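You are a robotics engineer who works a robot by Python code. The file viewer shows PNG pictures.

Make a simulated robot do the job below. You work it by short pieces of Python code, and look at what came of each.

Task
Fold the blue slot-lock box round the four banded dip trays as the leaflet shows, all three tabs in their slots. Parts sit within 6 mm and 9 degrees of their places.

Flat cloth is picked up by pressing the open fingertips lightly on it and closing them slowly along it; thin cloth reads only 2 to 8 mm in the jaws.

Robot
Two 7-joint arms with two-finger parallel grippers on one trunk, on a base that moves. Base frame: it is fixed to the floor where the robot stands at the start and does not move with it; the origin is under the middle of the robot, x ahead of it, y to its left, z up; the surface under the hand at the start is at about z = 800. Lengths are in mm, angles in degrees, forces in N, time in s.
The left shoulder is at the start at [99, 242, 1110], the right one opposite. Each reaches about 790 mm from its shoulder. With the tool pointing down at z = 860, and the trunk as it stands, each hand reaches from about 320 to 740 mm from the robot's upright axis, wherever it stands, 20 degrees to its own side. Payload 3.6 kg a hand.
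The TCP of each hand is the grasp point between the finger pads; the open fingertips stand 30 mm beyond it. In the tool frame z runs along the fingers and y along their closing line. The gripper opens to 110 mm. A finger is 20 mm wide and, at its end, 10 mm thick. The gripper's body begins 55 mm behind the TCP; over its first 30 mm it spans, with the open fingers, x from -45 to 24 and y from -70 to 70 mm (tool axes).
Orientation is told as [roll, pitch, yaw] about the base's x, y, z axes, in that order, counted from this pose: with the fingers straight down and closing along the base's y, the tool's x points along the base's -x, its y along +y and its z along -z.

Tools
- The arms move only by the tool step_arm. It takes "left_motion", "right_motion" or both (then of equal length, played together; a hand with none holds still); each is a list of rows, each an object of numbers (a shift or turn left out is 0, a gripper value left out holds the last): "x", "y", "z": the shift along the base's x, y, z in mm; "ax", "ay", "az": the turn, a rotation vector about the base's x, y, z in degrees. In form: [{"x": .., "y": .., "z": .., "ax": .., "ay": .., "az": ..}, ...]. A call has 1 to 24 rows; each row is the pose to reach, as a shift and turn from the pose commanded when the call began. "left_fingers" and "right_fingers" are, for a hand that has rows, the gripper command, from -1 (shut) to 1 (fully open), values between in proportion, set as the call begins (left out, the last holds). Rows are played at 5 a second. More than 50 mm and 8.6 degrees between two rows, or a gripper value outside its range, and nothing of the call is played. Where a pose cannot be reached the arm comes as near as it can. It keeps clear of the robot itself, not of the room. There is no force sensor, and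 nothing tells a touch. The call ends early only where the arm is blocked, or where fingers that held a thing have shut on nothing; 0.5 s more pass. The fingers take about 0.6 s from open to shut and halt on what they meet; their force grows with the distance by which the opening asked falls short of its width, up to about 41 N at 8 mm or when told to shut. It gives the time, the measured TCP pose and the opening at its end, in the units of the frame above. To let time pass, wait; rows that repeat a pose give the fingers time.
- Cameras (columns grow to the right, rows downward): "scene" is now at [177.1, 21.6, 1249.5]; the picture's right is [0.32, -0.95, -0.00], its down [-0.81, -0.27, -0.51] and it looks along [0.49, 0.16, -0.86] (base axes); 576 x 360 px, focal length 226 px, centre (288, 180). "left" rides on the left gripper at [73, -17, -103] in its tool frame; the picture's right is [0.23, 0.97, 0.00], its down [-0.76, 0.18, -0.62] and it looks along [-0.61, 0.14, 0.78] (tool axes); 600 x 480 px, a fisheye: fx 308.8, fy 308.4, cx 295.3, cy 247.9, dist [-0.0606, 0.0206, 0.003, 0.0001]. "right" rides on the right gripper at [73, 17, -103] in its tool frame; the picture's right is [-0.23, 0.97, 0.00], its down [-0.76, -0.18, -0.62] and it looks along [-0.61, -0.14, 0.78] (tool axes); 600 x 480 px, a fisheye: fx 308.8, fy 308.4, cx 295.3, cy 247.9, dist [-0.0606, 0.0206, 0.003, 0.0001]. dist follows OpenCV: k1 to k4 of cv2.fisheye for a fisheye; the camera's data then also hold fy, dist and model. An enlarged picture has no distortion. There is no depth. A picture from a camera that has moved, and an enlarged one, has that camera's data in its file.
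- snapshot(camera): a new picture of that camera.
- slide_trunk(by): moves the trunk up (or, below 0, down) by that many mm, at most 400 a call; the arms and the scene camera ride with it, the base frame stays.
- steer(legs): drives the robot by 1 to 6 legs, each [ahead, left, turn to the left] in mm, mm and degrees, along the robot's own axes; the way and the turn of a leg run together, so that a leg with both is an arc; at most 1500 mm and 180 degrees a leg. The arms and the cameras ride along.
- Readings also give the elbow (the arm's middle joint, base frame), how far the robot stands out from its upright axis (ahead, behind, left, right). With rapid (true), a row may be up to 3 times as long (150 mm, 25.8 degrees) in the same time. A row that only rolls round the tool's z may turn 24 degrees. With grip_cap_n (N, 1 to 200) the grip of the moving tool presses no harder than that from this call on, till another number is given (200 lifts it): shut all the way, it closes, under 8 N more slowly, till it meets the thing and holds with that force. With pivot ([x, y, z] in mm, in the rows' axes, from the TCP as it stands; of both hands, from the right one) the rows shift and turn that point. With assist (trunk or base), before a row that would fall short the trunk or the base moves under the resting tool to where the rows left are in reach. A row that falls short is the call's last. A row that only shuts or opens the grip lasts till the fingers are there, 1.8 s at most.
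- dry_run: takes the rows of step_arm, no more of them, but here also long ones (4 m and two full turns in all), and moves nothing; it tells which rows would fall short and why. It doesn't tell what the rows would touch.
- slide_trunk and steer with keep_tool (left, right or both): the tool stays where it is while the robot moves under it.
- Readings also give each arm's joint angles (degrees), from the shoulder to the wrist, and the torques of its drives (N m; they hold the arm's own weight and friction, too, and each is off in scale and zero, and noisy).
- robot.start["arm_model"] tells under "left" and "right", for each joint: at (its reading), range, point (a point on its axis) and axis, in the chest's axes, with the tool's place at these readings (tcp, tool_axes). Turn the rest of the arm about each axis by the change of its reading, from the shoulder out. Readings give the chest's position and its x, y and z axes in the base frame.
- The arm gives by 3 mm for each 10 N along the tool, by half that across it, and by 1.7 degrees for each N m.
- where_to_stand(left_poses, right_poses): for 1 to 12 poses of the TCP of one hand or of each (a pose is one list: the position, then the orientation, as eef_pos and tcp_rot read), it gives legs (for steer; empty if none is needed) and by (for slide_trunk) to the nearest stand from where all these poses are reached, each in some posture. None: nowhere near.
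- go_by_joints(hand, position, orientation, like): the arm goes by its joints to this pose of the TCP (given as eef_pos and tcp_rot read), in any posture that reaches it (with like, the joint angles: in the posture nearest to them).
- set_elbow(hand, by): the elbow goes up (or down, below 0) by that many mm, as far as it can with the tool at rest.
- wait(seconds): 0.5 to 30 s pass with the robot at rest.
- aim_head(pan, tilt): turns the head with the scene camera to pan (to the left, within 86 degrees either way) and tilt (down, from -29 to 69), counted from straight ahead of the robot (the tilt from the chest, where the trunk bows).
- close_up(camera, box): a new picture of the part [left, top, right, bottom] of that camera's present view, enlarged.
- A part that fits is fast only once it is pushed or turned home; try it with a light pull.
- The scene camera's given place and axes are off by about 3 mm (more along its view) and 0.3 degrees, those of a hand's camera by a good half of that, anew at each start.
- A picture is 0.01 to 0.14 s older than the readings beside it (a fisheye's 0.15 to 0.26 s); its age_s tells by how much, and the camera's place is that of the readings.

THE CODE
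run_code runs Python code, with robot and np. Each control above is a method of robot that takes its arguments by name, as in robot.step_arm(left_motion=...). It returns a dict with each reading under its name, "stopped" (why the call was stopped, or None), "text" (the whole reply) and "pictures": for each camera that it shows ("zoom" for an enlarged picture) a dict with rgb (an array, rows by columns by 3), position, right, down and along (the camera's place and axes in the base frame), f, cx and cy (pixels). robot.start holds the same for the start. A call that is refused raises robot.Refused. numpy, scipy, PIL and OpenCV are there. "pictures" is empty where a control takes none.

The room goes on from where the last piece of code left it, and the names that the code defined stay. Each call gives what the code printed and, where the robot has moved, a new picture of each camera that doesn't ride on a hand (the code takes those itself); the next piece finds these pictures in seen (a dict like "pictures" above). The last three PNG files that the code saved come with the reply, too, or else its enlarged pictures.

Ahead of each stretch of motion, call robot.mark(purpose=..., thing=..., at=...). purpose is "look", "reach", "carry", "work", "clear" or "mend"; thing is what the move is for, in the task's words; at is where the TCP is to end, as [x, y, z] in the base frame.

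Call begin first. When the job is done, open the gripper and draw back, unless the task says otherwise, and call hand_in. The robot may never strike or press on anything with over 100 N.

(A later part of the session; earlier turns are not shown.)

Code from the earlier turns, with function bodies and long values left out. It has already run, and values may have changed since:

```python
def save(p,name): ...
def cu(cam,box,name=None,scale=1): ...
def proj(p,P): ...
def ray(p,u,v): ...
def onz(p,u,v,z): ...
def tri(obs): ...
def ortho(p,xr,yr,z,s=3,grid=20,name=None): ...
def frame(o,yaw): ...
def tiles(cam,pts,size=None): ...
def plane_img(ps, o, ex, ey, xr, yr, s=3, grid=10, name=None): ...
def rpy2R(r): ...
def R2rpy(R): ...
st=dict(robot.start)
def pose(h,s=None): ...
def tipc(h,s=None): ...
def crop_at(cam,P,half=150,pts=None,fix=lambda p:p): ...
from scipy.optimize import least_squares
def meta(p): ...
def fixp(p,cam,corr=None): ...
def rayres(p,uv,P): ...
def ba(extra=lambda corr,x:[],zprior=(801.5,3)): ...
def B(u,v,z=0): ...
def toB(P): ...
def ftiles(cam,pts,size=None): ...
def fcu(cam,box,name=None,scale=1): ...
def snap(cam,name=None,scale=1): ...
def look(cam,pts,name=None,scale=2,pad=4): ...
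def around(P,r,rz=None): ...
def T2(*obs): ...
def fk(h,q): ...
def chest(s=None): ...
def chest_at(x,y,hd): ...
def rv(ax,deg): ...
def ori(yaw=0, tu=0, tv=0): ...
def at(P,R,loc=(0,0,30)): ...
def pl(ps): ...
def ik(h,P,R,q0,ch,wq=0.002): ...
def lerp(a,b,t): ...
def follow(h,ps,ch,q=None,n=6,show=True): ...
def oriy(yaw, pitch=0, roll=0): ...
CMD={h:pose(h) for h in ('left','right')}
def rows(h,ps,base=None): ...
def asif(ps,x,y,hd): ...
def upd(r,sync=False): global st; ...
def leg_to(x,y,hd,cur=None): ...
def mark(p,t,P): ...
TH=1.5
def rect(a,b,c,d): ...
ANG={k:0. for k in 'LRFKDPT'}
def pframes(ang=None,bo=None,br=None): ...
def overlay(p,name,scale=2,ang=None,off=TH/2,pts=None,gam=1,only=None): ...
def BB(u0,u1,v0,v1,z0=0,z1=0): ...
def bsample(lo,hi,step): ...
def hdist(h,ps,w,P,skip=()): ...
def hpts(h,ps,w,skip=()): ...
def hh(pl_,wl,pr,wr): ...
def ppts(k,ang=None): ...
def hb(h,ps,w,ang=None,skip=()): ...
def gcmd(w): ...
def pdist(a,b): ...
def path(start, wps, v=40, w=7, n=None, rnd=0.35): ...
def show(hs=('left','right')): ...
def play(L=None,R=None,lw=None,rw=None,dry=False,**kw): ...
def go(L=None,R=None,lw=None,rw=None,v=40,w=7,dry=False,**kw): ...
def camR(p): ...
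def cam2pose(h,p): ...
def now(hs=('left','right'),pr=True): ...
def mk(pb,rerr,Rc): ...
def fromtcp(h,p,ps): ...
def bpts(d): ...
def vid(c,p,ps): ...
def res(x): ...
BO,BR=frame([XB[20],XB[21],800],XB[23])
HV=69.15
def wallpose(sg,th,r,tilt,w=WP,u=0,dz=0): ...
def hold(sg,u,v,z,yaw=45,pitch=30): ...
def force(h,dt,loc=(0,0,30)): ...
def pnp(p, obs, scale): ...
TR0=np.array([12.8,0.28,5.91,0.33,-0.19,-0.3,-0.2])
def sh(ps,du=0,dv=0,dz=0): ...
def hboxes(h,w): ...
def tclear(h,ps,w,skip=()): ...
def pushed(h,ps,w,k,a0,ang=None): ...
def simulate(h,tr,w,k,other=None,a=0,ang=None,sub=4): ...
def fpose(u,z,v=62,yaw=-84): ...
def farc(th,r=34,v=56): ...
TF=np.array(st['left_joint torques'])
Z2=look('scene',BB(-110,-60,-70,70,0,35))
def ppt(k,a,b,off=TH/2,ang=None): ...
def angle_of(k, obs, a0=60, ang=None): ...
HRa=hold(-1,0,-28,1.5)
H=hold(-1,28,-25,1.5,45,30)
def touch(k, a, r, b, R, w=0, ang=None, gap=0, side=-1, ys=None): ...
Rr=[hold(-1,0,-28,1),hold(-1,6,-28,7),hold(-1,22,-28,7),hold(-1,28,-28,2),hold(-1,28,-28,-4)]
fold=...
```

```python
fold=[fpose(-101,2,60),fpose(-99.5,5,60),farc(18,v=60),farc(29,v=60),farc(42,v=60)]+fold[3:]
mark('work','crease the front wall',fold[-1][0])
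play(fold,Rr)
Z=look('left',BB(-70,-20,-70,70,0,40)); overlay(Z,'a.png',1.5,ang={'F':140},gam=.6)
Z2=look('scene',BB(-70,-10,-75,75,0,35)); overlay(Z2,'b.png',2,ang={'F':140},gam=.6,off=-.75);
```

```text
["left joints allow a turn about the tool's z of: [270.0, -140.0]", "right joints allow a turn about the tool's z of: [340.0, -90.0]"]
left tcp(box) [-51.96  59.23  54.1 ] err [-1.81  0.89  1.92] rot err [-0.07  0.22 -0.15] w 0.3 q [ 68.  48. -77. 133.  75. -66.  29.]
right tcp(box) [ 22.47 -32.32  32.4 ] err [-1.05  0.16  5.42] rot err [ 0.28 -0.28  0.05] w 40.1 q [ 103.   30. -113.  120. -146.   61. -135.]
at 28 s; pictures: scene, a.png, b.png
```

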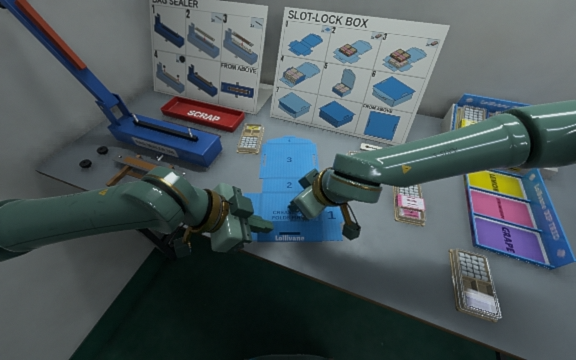

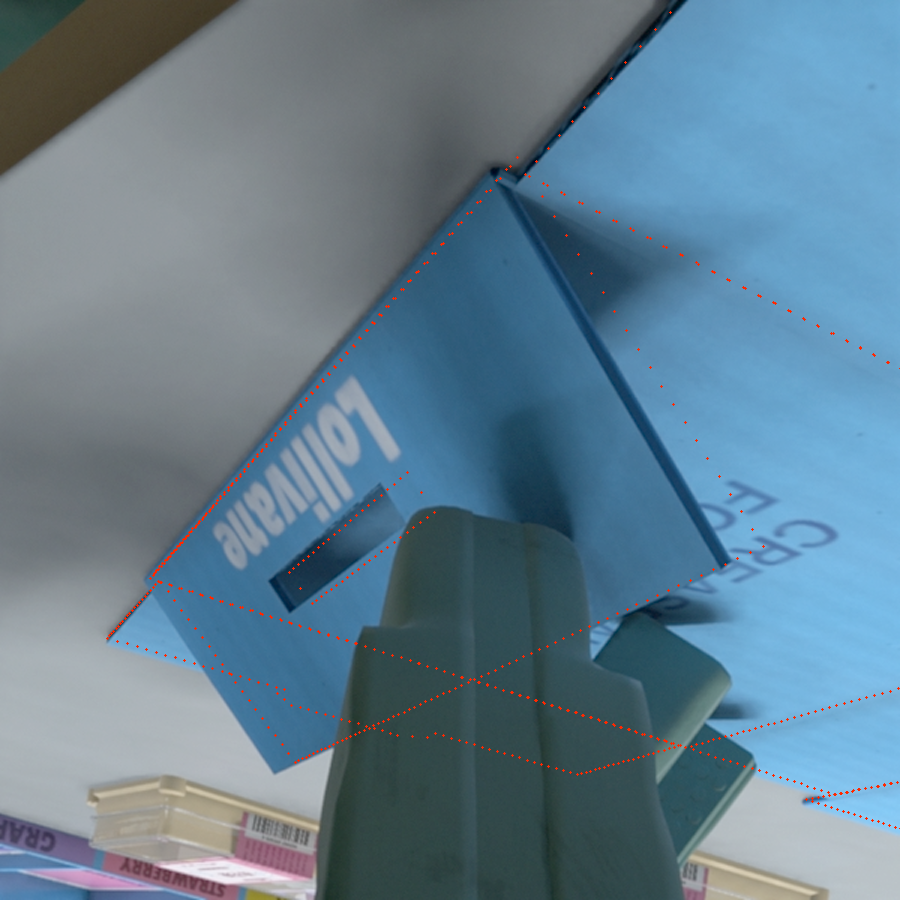

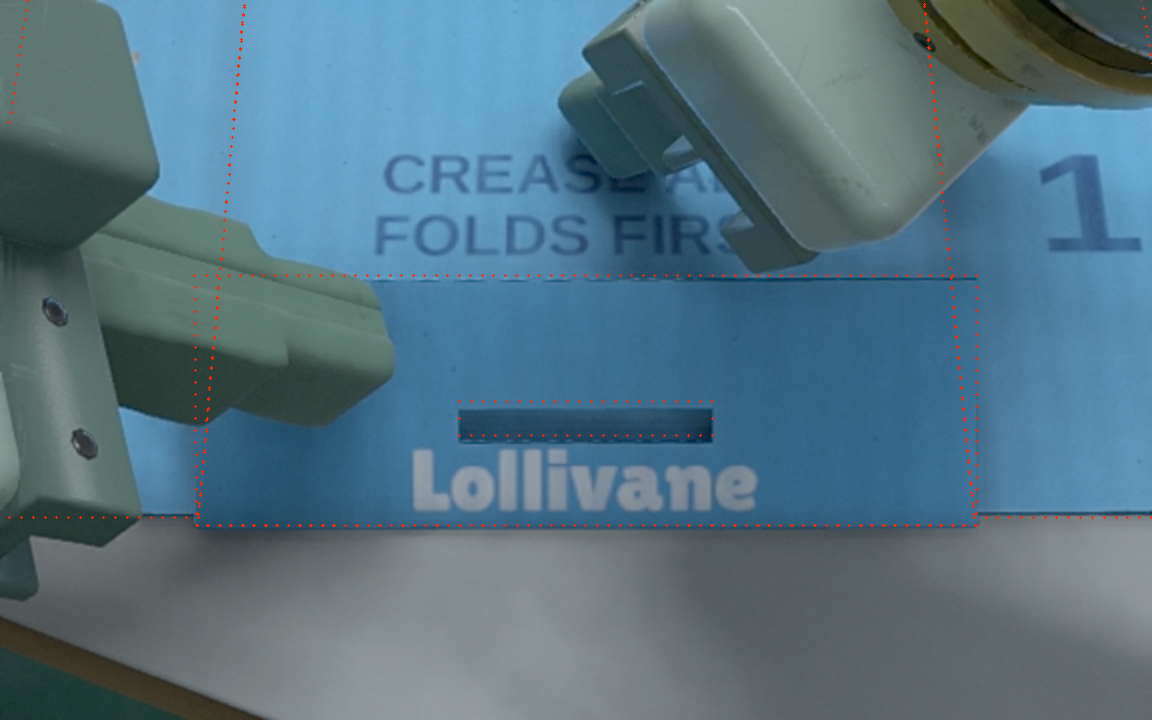

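```python
print(angle_of('F',[(Z,1.5,(44.6,-HV,-.75),(719,567)),(Z,1.5,(44.6,HV,-.75),(274,774))],130))
tr=[touch('F',a,r,b,oriy(y,40)) for a,r,b,y in ((128,33,-40,-72),(108,31,-46,-75),(85,28,-50,-80),(62,27,-52,-84),(45,27,-52,-86))]
mark('work','crease the front wall',tr[-1][0])
play(tr)
Z=look('right',BB(-90,-40,-70,70,0,45)); overlay(Z,'a.png',1.5,ang={'F':80},gam=.6)
Z2=look('scene',BB(-90,-50,-75,75,0,45)); overlay(Z2,'b.png',2,ang={'F':80},gam=.6);
```

```text
(np.float64(134.8), 0.9)
["left joints allow a turn about the tool's z of: [180.0, -160.0]"]
left tcp(box) [-93.26  73.59  36.  ] err [-0.73  2.35  1.87] rot err [-0.27 -0.4  -0.03] w 0.3 q [ 66.  53. -80. 135.  82. -60.   8.]
at 30 s; pictures: scene, a.png, b.png
```

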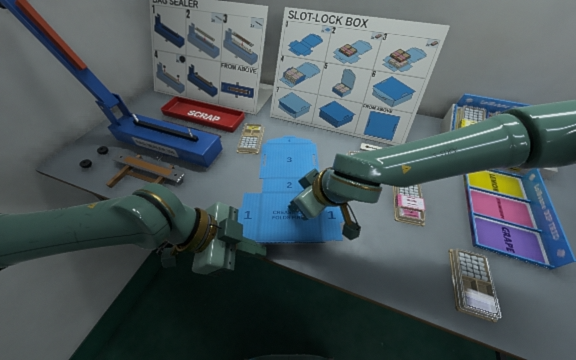

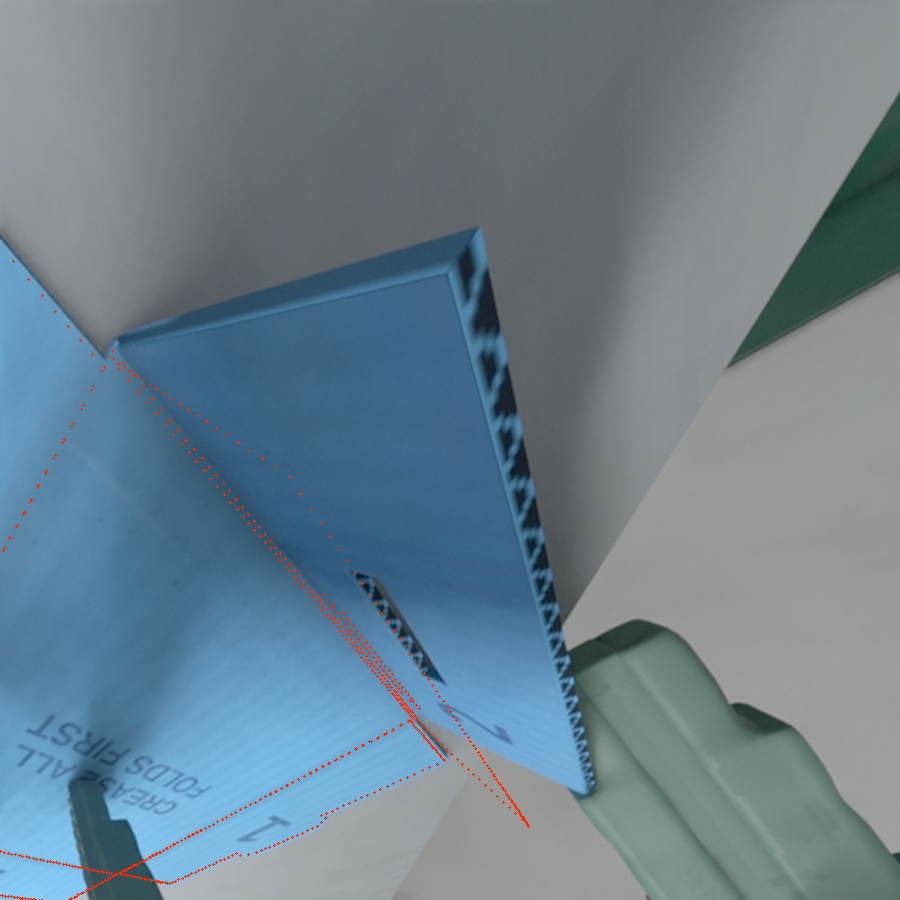

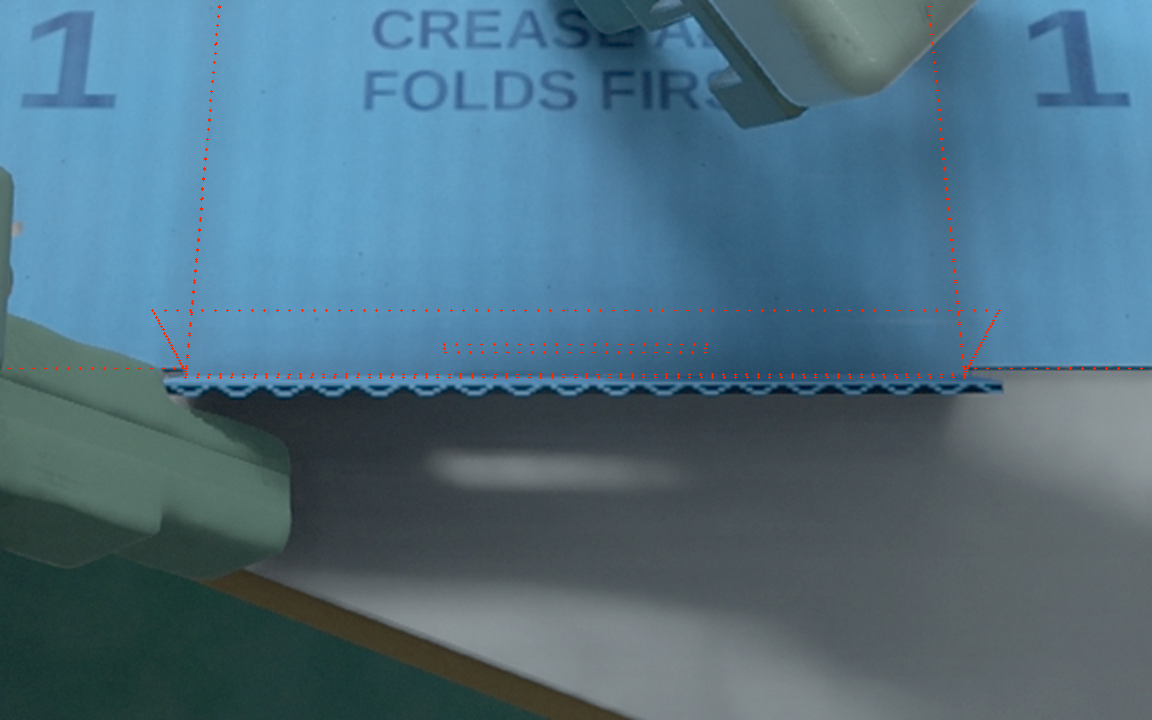

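```python
print(angle_of('F',[(Z2,2,(44.6,HV,.75),(1003,382))]), pushed('left',pose('left'),0,'F',40), pushed('left',CMD['left'],0,'F',40))
Z3=look('left',BB(-90,-60,40,75,0,45)); overlay(Z3,'a.png',1.5,ang={'F':64},gam=.6)
Z=look('right',around(B(-83,69,40),12)); overlay(Z,'b.png',1.5,ang={'F':64},gam=.6);
```

```text
(np.float64(65.3), 0.1) 72 73
at 30 s; pictures: a.png, b.png
```

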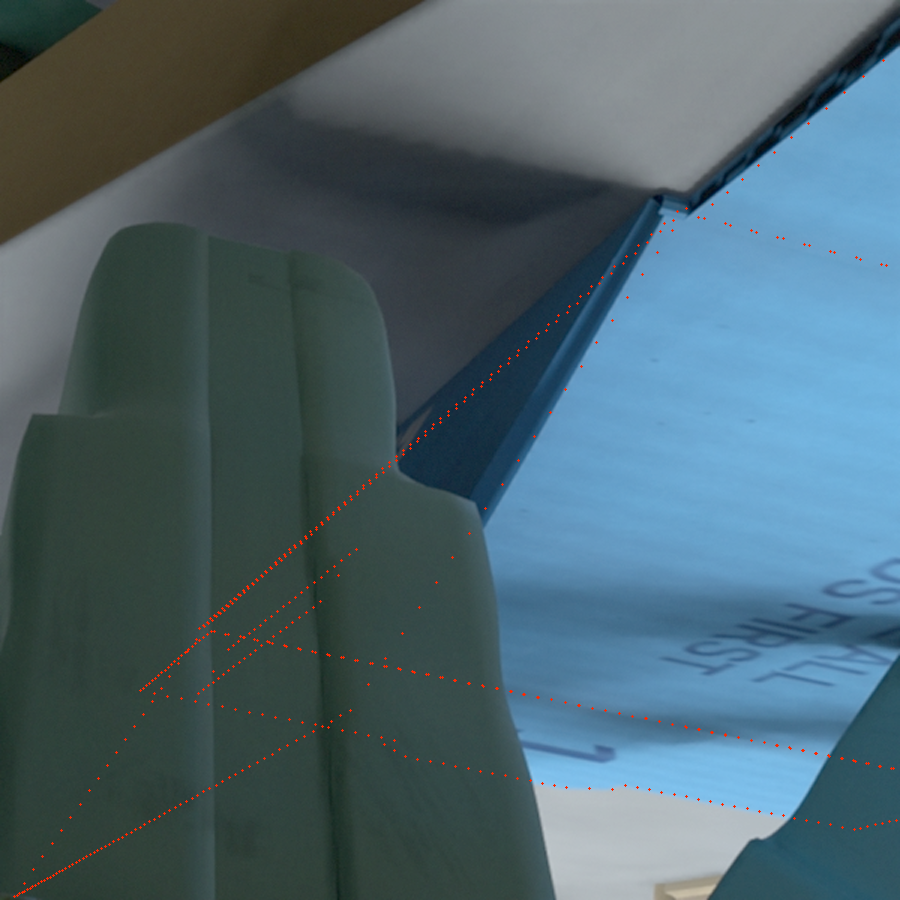

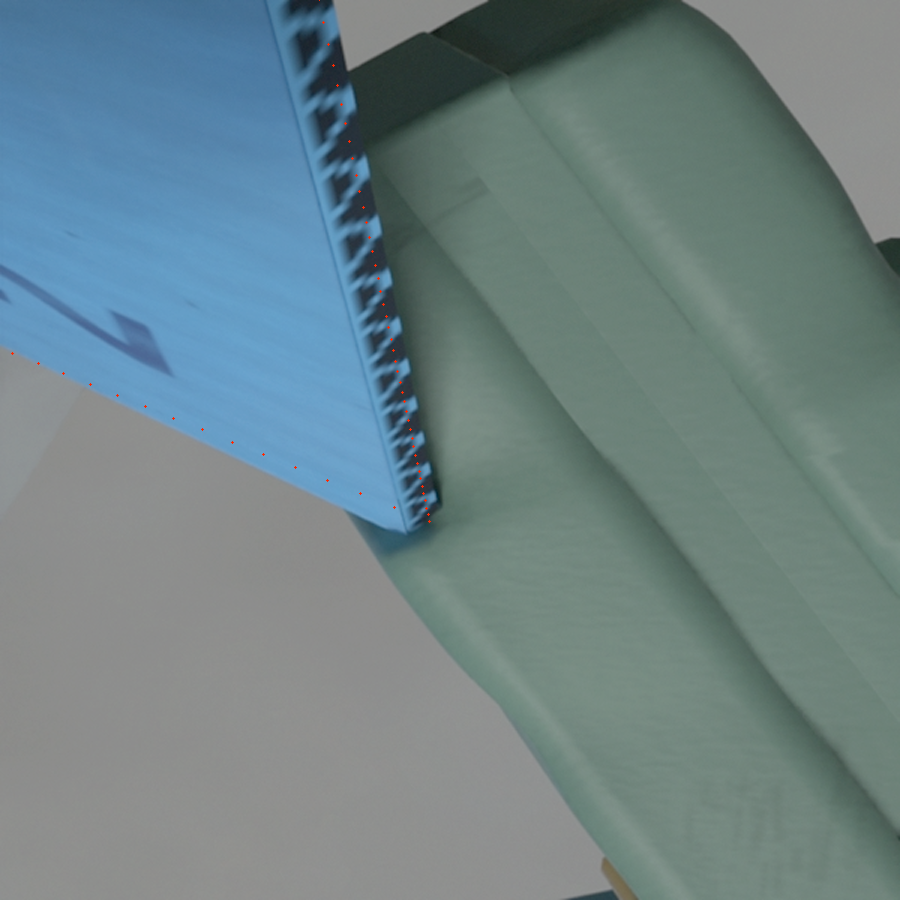

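```python
c=CMD['left']; tr=[sh(c,-5,2,0),sh(c,-12,8,-1),sh(c,-15,14,-2)]
mark('clear','front wall of the box',tr[-1][0])
play(tr)
Z2=look('scene',BB(-90,-50,-75,75,0,45)); overlay(Z2,'b.png',2,ang={'F':60},gam=.6);
```

```text
["left joints allow a turn about the tool's z of: [180.0, -160.0]"]
left tcp(box) [-107.32   86.75   32.1 ] err [ 0.21  1.51 -0.03] rot err [-0.28 -0.33  0.11] w 0.3 q [ 64.  56. -80. 138.  80. -59.   8.]
at 30 s; pictures: scene, b.png
```

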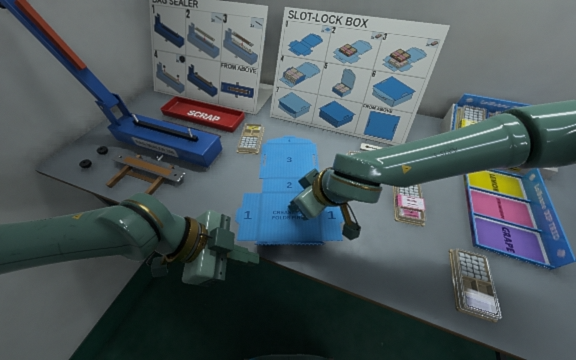

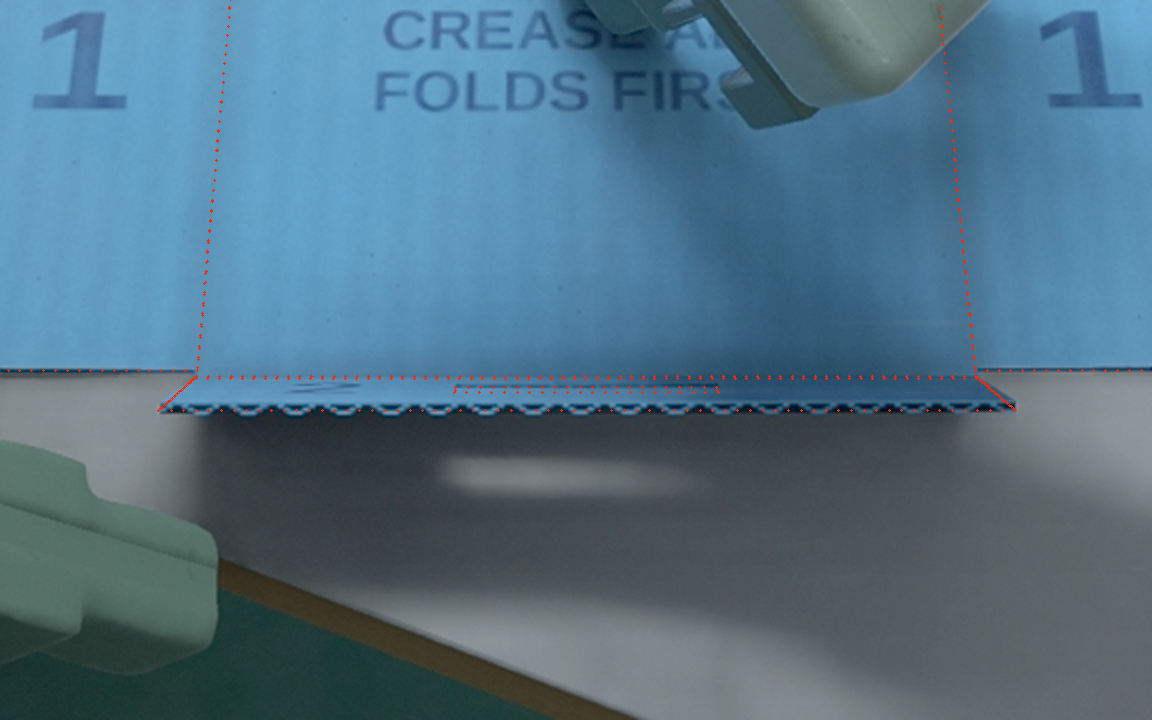

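```python
ANG['F']=61
tr=[touch('F',a,r,b,oriy(y,40),gap=-1) for a,r,b,y in ((55,31,-62,-84),(76,30,-60,-80),(98,31,-50,-75),(120,32,-42,-72),(140,33,-38,-72),(153,33,-38,-72),(160,33,-38,-72))]
simulate('left',tr,0,'F',(CMD['right'],40),a=61)
mark('work','crease the front wall',tr[-1][0])
play(tr); TA=np.array(st['left_joint torques']); print(TA,TF); now(('left',))
Z=look('left',BB(-70,-15,-70,70,0,25)); overlay(Z,'a.png',1.5,ang={'F':160},gam=.6);
```

```text
[-93.  81.  42.] F 68 table 13.0 {'F': (0.8, 'F+')} ((88.1, 'box'), 'up')
[-85.  79.  50.] F 80 table 20.7 {'F': (1.2, 'f+')} ((80.7, 'f+'), 'body')
[-74.  69.  56.] F 101 table 26.4 {'F': (1.2, 'f+')} ((66.2, 'f+'), 'body')
[-61.  60.  56.] F 123 table 26.2 {'F': (0.8, 'f+')} ((57.0, 'f+'), 'body')
[-50.  56.  51.] F 142 table 22.0 {'F': (0.9, 'f+')} ((51.4, 'f+'), 'F+')
[-44.  56.  46.] F 155 table 16.4 {'F': (1.0, 'f+')} ((47.4, 'f+'), 'F+')
[-41.  56.  42.] F 162 table 12.7 {'base': (11.9, 'f+'), 'F': (1.1, 'f+')} ((45.3, 'f+'), 'F+')
["left joints allow a turn about the tool's z of: [270.0, -150.0]"]
left tcp(box) [-40.17  56.61  41.9 ] err [ 0.76  0.27 -0.2 ] rot err [-0.19  0.26 -0.31] w 0.3 q [ 67.  47. -77. 130.  75. -64.  26.]
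[10.02  1.49  7.49  3.26 -0.28  0.03  0.2 ] [ 9.27  2.3   7.39  3.15 -0.35  0.27  0.13]
left tcp(box) [-40.17  55.55  43.19] err [ 0.75 -0.79  1.1 ] rot err [-0.02  0.18 -0.24] w 0.3 q [ 67.  47. -77. 130.  75. -64.  26.]
at 32 s; pictures: scene, a.png
```

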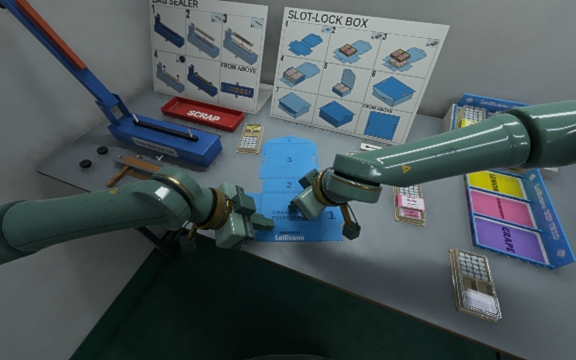

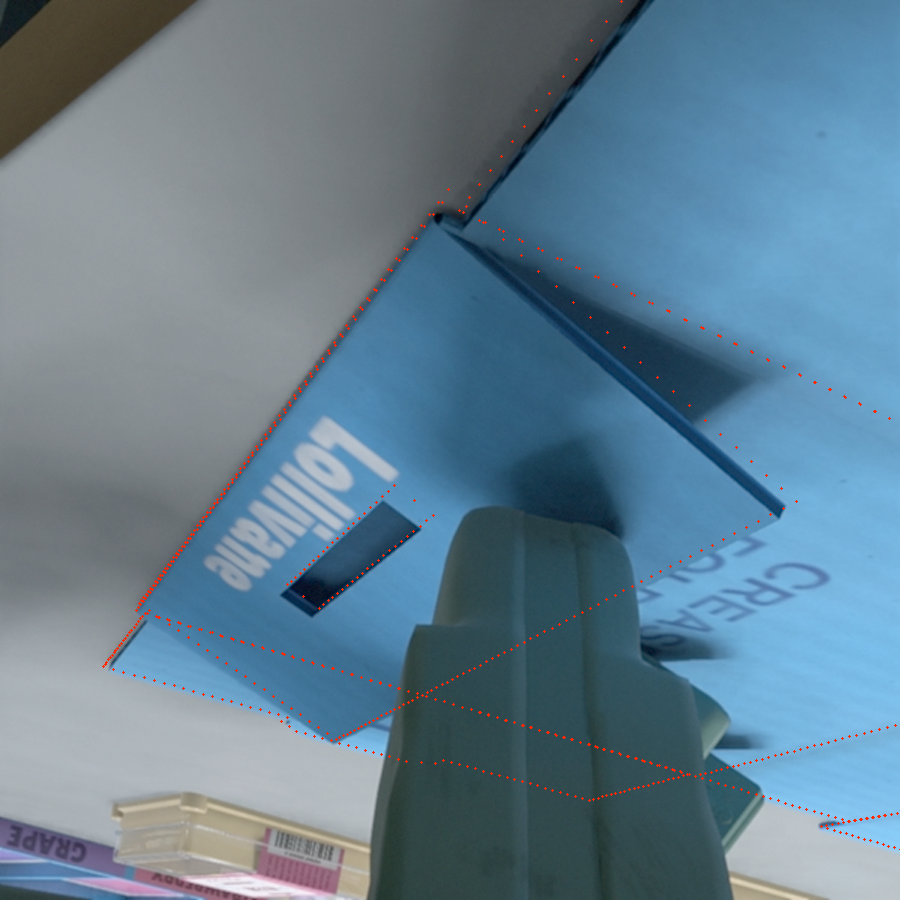

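```python
tr=[touch('F',a,33,-38,oriy(-72,40),gap=-1) for a in (168,174,177)]
play(tr); print(force('left',st['left_joint torques']-TA)); now(('left',))
Z=look('left',BB(-70,-15,-70,70,0,25)); overlay(Z,'a.png',1.5,ang={'F':175},gam=.6);
```

```text
["left joints allow a turn about the tool's z of: [270.0, -150.0]"]
left tcp(box) [-38.69  56.69  35.8 ] err [-1.97  0.35  4.34] rot err [-0.31 -0.02 -0.32] w 0.3 q [ 66.  46. -78. 129.  74. -63.  24.]
(array([ 2.57, -1.37, -6.65]), array([-0.  ,  0.83,  0.06, -0.45,  0.11,  0.13, -0.09]))
left tcp(box) [-38.91  57.13  36.39] err [-2.19  0.79  4.93] rot err [-0.19  0.01 -0.36] w 0.3 q [ 66.  46. -78. 129.  74. -63.  24.]
at 33 s; pictures: scene, a.png
```

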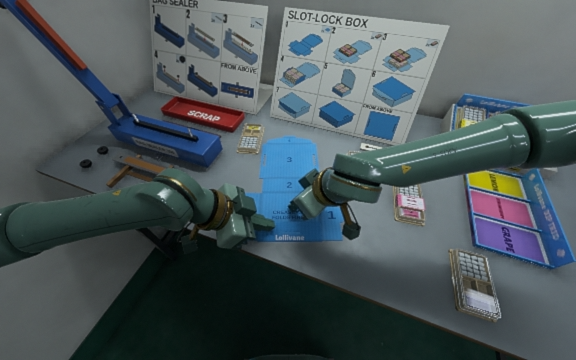

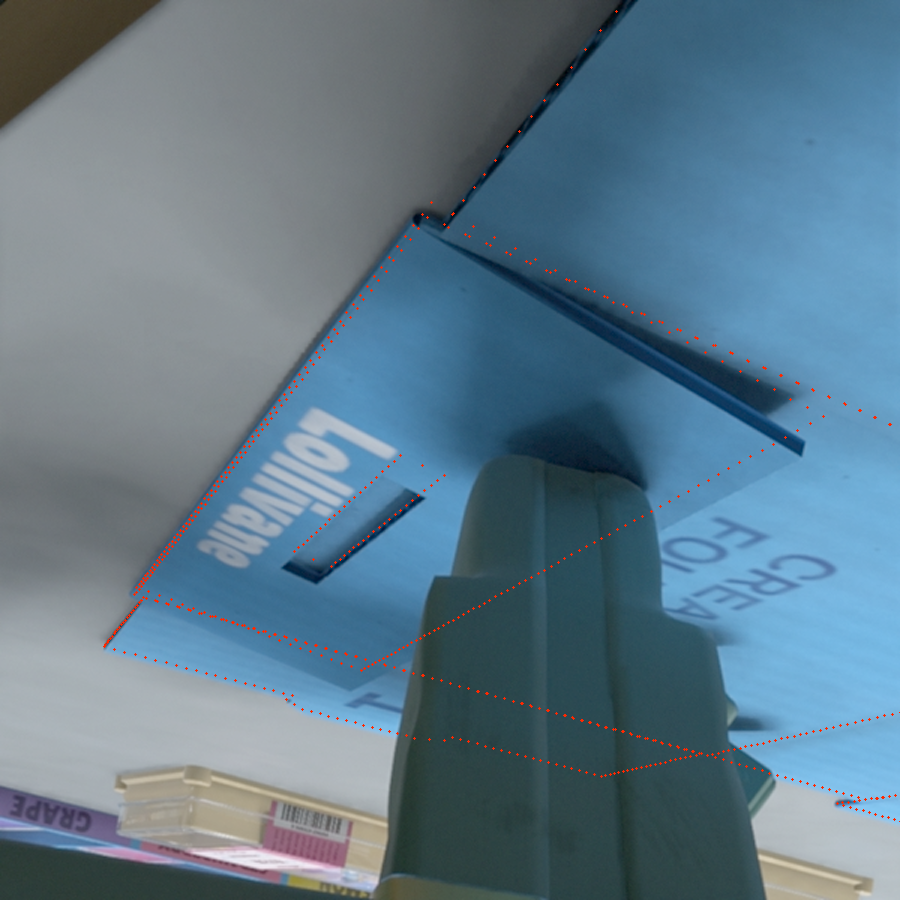

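```python
print(angle_of('F',[(Z,1.5,(44.6,-HV,-.75),(803,457)),(Z,1.5,(44.6,HV,-.75),(350,690))],170))
tr=[touch('F',a,r,b,oriy(y,40)) for a,r,b,y in ((165,33,-38,-72),(145,33,-38,-72),(120,33,-42,-74),(95,32,-50,-78),(68,33,-62,-82),(45,38,-76,-85),(35,42,-86,-86))]
mark('clear','front wall of the box',tr[-1][0])
play(tr)
Z2=look('scene',BB(-90,-50,-75,75,0,45)); overlay(Z2,'b.png',2,ang={'F':75},gam=.6)
Z=look('left',BB(-90,-40,-70,70,0,45)); overlay(Z,'a.png',1.5,ang={'F':75},gam=.6);
```

```text
(np.float64(170.9), 1.0)
["left joints allow a turn about the tool's z of: [170.0, -170.0]"]
left tcp(box) [-107.35  105.18   38.6 ] err [-1.48 -0.06  0.38] rot err [-0.09 -0.16  0.18] w 0.3 q [ 64.  60. -79. 139.  84. -58.   3.]
at 35 s; pictures: scene, b.png, a.png
```

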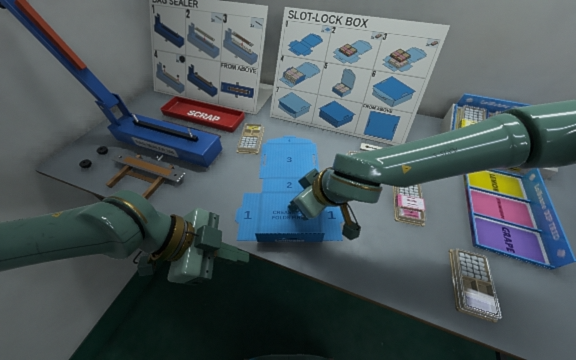

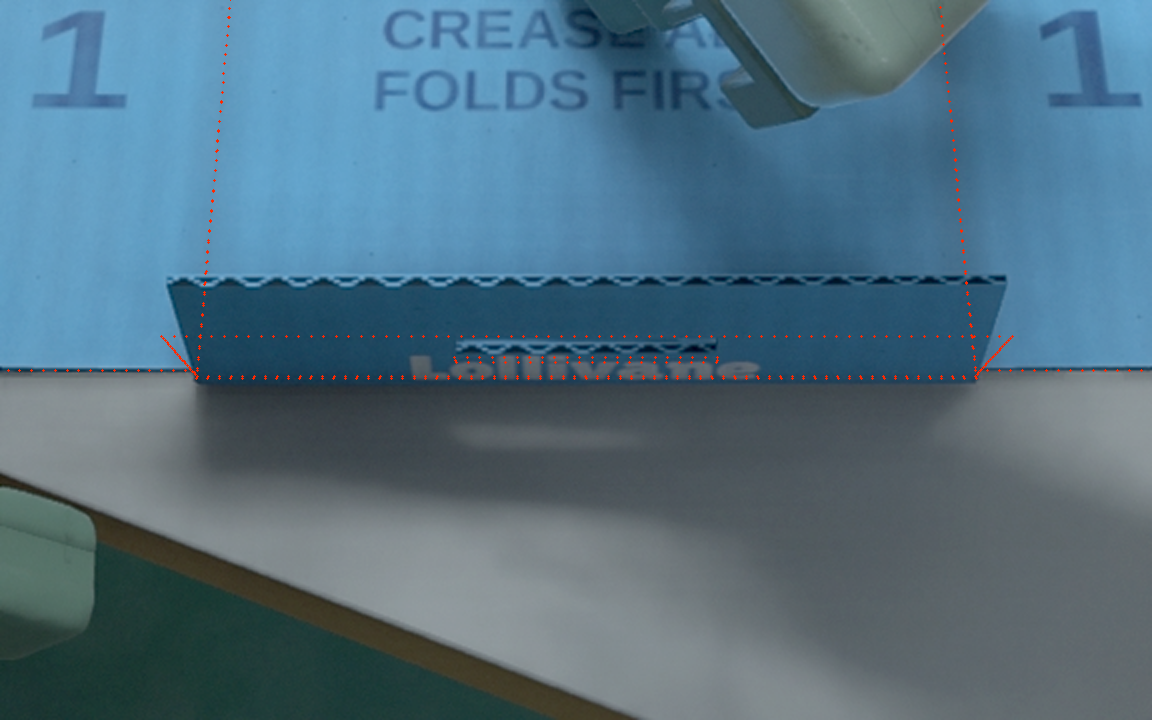

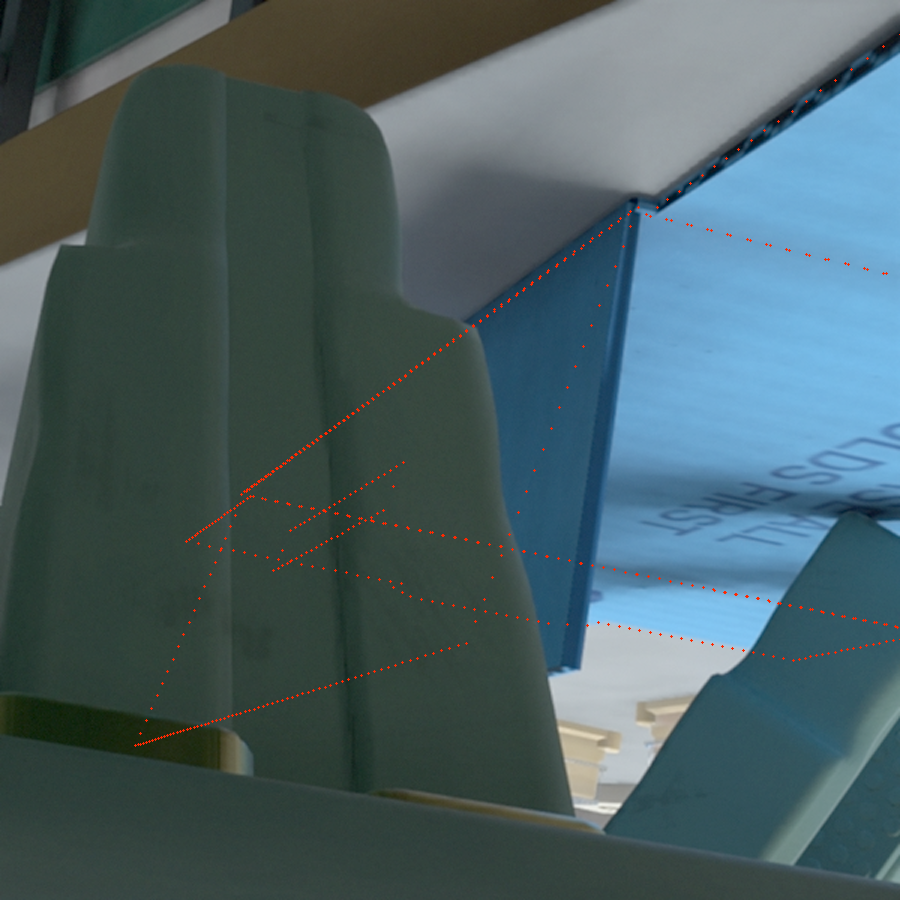

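```python
print(angle_of('F',[(Z2,2,(44.6,HV,.75),(1006,275)),(Z2,2,(44.6,-HV,.75),(167,276))]))
ANG['F']=88
Rr=path(CMD['right'],[sh(CMD['right'],-45)],v=12)
pre=fpose(-92,-4,130,-86)
Lr=path(CMD['left'],[fpose(-95,20,135,-86),pre],n=len(Rr))
print([tclear('left',p,0) for p in Lr])
play(Lr,Rr,dry=True)
```

```text
(np.float64(88.0), 0.2)
[17.0, 22.4, 27.8, 27.3, 22.3, 21.2]
6 rows; every row is in reach
at 35 s; pictures: scene
```

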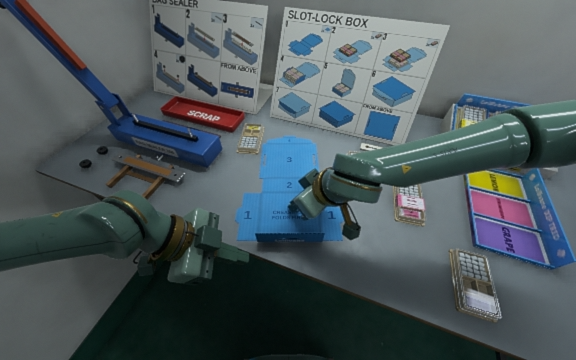

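```python
Rr=path(CMD['right'],[sh(CMD['right'],-46,-2)],n=6)
mark('carry','blank, left wall over the table edge',Rr[-1][0])
play(Lr,Rr); now(); print(force('right',st['right_joint torques']-TR0))
BO0,BR0=BO.copy(),BR.copy(); BO=B(-45,-2)
Zs2=look('scene',BB(-70,240,-125,125)); overlay(Zs2,'a.png',gam=.7);
```

```text
["left joints allow a turn about the tool's z of: [150.0, -180.0]", "right joints allow a turn about the tool's z of: [320.0, -100.0]"]
left tcp(box) [-105.34  156.42   13.1 ] err [-1.49  0.24  0.55] rot err [-0.2  -0.01  0.15] w 0.3 q [ 60.  70. -79. 135.  90. -50. -15.]
right tcp(box) [-21.48 -35.03  32.7 ] err [ 1.   -0.55  5.72] rot err [ 0.31 -0.68 -0.2 ] w 40.0 q [ 102.   30. -114.  129. -155.   67. -128.]
left tcp(box) [-104.6   157.55   13.98] err [-0.74  1.37  1.43] rot err [-0.18 -0.18  0.33] w 0.3 q [ 60.  70. -79. 135.  90. -50. -15.]
right tcp(box) [-21.39 -34.48  33.17] err [1.09 0.   6.18] rot err [ 0.35 -0.7  -0.06] w 40.0 q [ 102.   30. -114.  129. -155.   67. -128.]
(array([ -6.06,  -0.92, -10.65]), array([-0.59,  0.5 , -0.44,  0.43, -0.18,  0.01, -0.02]))
at 37 s; pictures: scene, a.png
```

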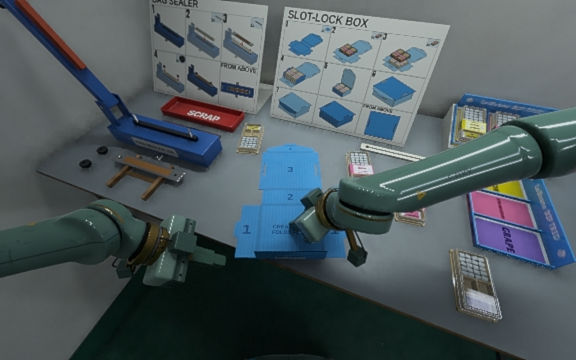

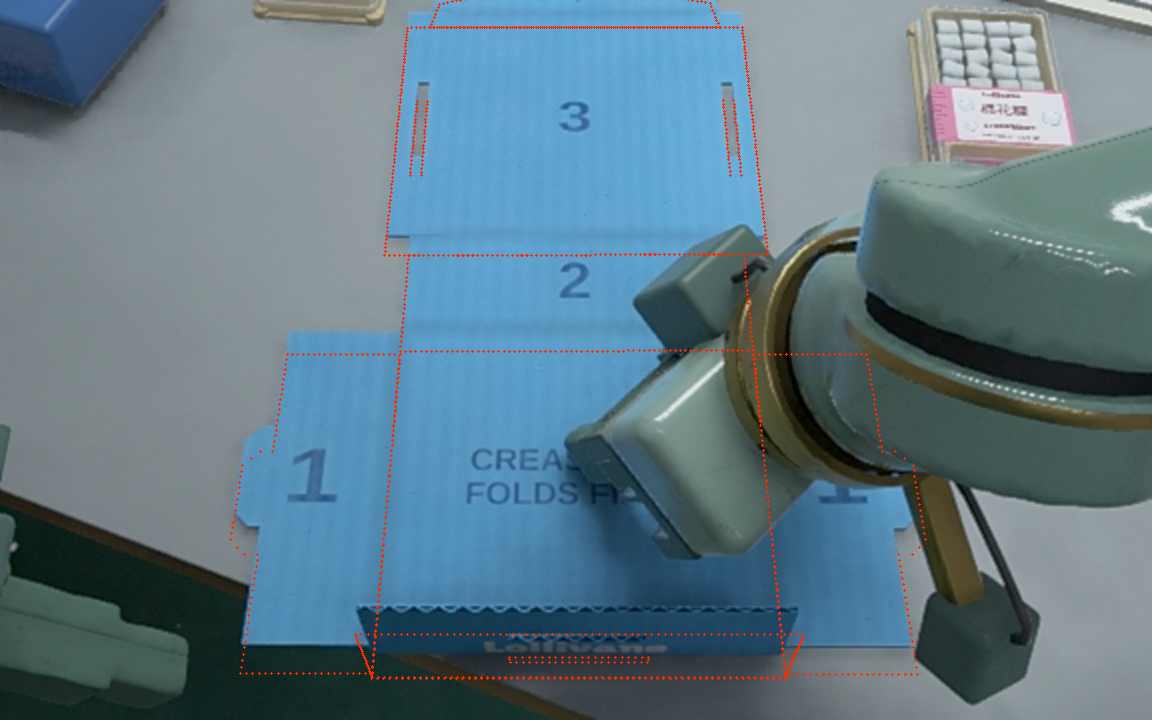

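```python
def fitbox(obs,keys=(),shift=(),apply=True,posefree=True):
    # obs: (picture, scale, panel, (a,b,off), (u,v)); fits blank pose, fold angles, and position noise of pictures in shift
    global BO,BR
    yaw0=np.degrees(np.arctan2(BR[1,0],BR[0,0])); x0=np.r_[BO[:2],yaw0,[ANG[k] for k in keys],np.zeros(3*len(shift))]; n=3+len(keys)
    def f(x):
        bo,br=frame([x[0],x[1],800],x[2]); F=pframes(dict(zip(keys,x[3:n])),bo,br); r=[]
        for p,s,k,pt,q in obs:
            d=sum((x[n+3*i:n+3*i+3] for i,c in enumerate(shift) if c==p['cam']),np.zeros(3))
            r+=list(rayres(p,np.array(q)/s,F[k][0]+F[k][1]@pt-d)/.35)
        return np.r_[r,x[n:]/1.,(x[:3]-x0[:3])/(50 if posefree else .3),(x[3:n]-x0[3:n])/100]
    s=least_squares(f,x0); x=s.x
    print('shift',np.r_[x[:2]-BO[:2],0]@BR,'yaw',round(x[2],2),dict(zip(keys,x[3:n].round(1).tolist())),'cam',x[n:].reshape(-1,3)@BR,'res mm',np.linalg.norm(s.fun[:3*len(obs)].reshape(-1,3),axis=1)*.35)
    if apply:
        BO,BR=frame([x[0],x[1],800],x[2]); ANG.update(zip(keys,x[3:n]))
    return x
fitbox([(Zs2,2,'L',(44.2,61.8,.75),(242,643)),(Zs2,2,'L',(44.2,-61.8,.75),(290,332)),(Zs2,2,'R',(44.2,-61.8,.75),(913,646)),(Zs2,2,'D',(0,79.1,.75),(386,235)),(Zs2,2,'D',(131.1,79.1,.75),(409,13)),(Zs2,2,'D',(131.1,-79.1,.75),(740,13))])
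def ledge(v,z,u=-55,yaw=-88): return at(B(u,v,z),oriy(yaw,40),(-10,0,30))
app=path(CMD['left'],[ledge(122,-13),ledge(104,-16)],v=20)
fold=[ledge(104,-9),ledge(104,2),ledge(101,14),ledge(95,23,-53)]+[touch('L',a,r,b,oriy(-88,40)) for a,r,b in ((62,30,50),(84,28,45),(106,27,40),(128,29,36),(148,32,34),(163,34,34),(171,35,34),(174,35,34))]
simulate('left',app+fold,0,'L',(CMD['right'],40))
play(app+fold,dry=True)
```

```text
shift [9.97 0.47 0.  ] yaw 24.83 {} cam [] res mm [0.38 0.27 0.6  0.16 0.09 0.37]
[-64. 154.   9.] L 0 table 15.5 {} ((137.6, 'f+'), 'f+')
[-56. 145.   3.] L 0 table 5.3 {'L': (14.0, 'f-')} ((126.7, 'f+'), 'f+')
[-56. 136.   1.] L 0 table 1.9 {'L': (8.0, 'f-')} ((118.7, 'f+'), 'f+')
[-56. 131.   1.] L 0 table 0.2 {'L': (4.9, 'f-')} ((114.8, 'f+'), 'f+')
[-56. 131.   8.] L 1 table 0.2 {'L': (0.9, 'f-')} ((113.6, 'f+'), 'f+')
[-56. 131.  19.] L 14 table 2.0 {'L': (0.9, 'f-')} ((112.7, 'f+'), 'f+')
[-56. 128.  31.] L 30 table 5.2 {'L': (1.2, 'f-')} ((109.9, 'f+'), 'F+')
[-54. 122.  40.] L 44 table 10.2 {'L': (0.8, 'f-')} ((103.1, 'f+'), 'F+')
[-51. 112.  45.] L 63 table 15.9 {'L': (1.0, 'f-')} ((92.5, 'f+'), 'F+')
[-46. 100.  51.] L 84 table 21.2 {'L': (0.9, 'f-'), 'F': (10.6, 'f-')} ((80.4, 'f+'), 'F+')
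[-41.  87.  51.] L 107 table 22.0 {'L': (1.0, 'f-'), 'F': (12.8, 'F-')} ((66.4, 'f+'), 'F+')
[-37.  73.  48.] L 129 table 18.8 {'L': (1.3, 'f-'), 'F': (13.7, 'F-')} ((51.5, 'f+'), 'F+')
[-35.  62.  42.] L 150 table 12.9 {'base': (12.2, 'f-'), 'L': (1.1, 'f-')} ((41.0, 'f+'), 'F+')
[-35.  57.  38.] L 165 table 8.3 {'base': (7.6, 'f-'), 'L': (1.2, 'f-')} ((36.9, 'f+'), 'F+')
[-35.  55.  35.] L 172 table 5.2 {'base': (4.5, 'f-'), 'L': (0.9, 'f-'), 'F': (14.9, 'F-')} ((35.4, 'f+'), 'F+')
[-35.  54.  33.] L 175 table 3.8 {'base': (3.1, 'f-'), 'L': (0.8, 'f-'), 'F': (14.8, 'F-')} ((35.3, 'f+'), 'F+')
16 rows; every row is in reach
at 37 s; pictures: scene
```

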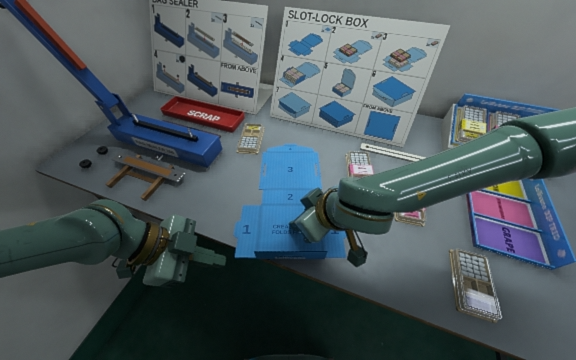

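```python
app=path(CMD['left'],[ledge(122,-13,-60),ledge(104,-16,-60)],v=20)
fold=[ledge(104,-9,-60),ledge(104,2,-60),ledge(101,14,-59),ledge(95,23,-57)]+[touch('L',a,r,b,oriy(-88,40)) for a,r,b in ((62,30,53),(84,28,48),(106,27,43),(128,29,39),(148,32,36),(163,34,36),(171,35,36),(175,35,36))]
print([tclear('left',p,0) for p in app+fold])
mark('reach','left side wall of the box',app[-1][0]); play(app)
mark('work','crease the left side wall',fold[-1][0]); play(fold); print(force('left',st['left_joint torques']-TA))
Z=look('left',BB(-65,65,10,70,0,25)); overlay(Z,'a.png',1.5,ang={'L':171},gam=.6)
Z2=look('right',BB(-65,65,10,70,0,25)); overlay(Z2,'b.png',1.5,ang={'L':171},gam=.6);
```

```text
[16.8, 9.4, 6.4, 4.9, 4.9, 5.3, 8.9, 11.2, 15.9, 21.2, 22.0, 18.8, 12.9, 8.3, 5.2, 3.4]
["left joints allow a turn about the tool's z of: [160.0, -180.0]"]
left tcp(box) [-61.82 132.34   0.5 ] err [-0.88  1.42 -0.05] rot err [-0.1  -0.   -0.13] w 0.3 q [ 60.  63. -80. 132.  89. -52. -14.]
["left joints allow a turn about the tool's z of: [180.0, -160.0]"]
left tcp(box) [-36.19  55.8   34.8 ] err [0.48 1.72 2.03] rot err [-0.1  -0.   -0.13] w 0.3 q [ 69.  47. -81. 129.  87. -61.   5.]
(array([ 1.56, -4.69, -4.42]), array([ 0.15,  0.32,  0.04, -0.59,  0.16,  0.07, -0.09]))
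at 41 s; pictures: scene, a.png, b.png
```

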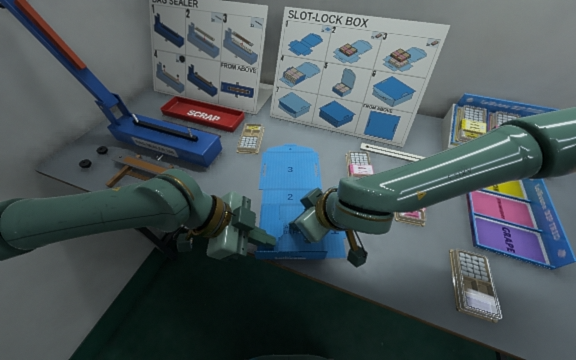

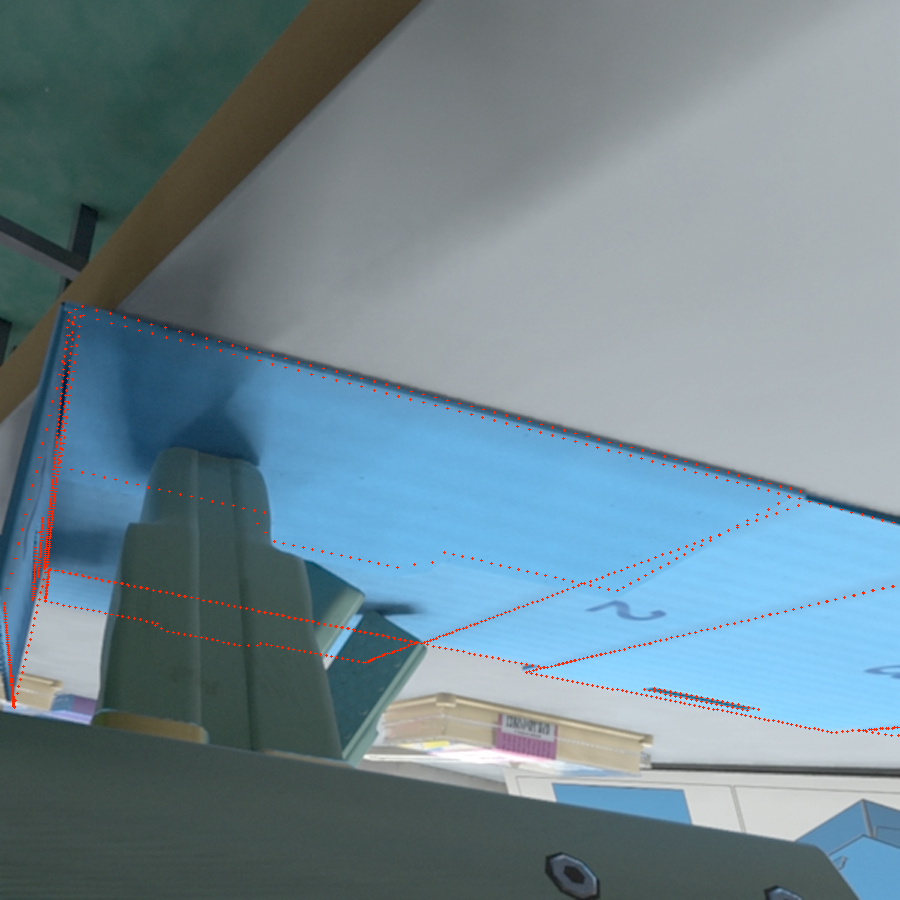

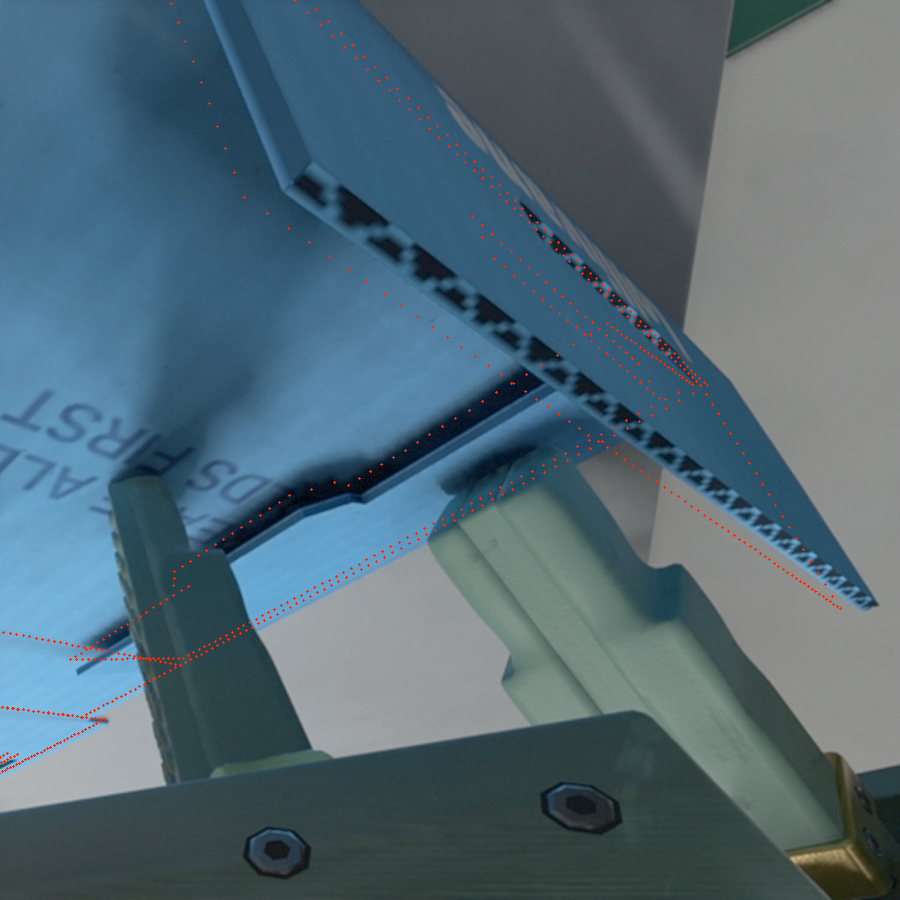

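```python
RL=oriy(-88,40)
tr=[touch('L',a,r,40,RL) for a,r in ((162,35),(142,35),(118,36),(96,39),(80,46))]+[at(B(-40,76,60),RL)]
mark('work','crease the left side wall',tr[-1][0]); play(tr)
Z2=look('scene',BB(-70,70,-20,90,0,55)); overlay(Z2,'b.png',2,ang={'L':88},gam=.7)
Z=look('right',BB(-65,65,50,90,0,55)); overlay(Z,'a.png',1.5,ang={'L':88},gam=.6);
```

```text
["left joints allow a turn about the tool's z of: [170.0, -170.0]"]
left tcp(box) [-39.77  94.26  84.1 ] err [ 0.9  -1.01  1.12] rot err [-0.1  -0.   -0.13] w 0.3 q [ 75.  57. -77. 135.  98. -63.   2.]
at 42 s; pictures: scene, b.png, a.png
```

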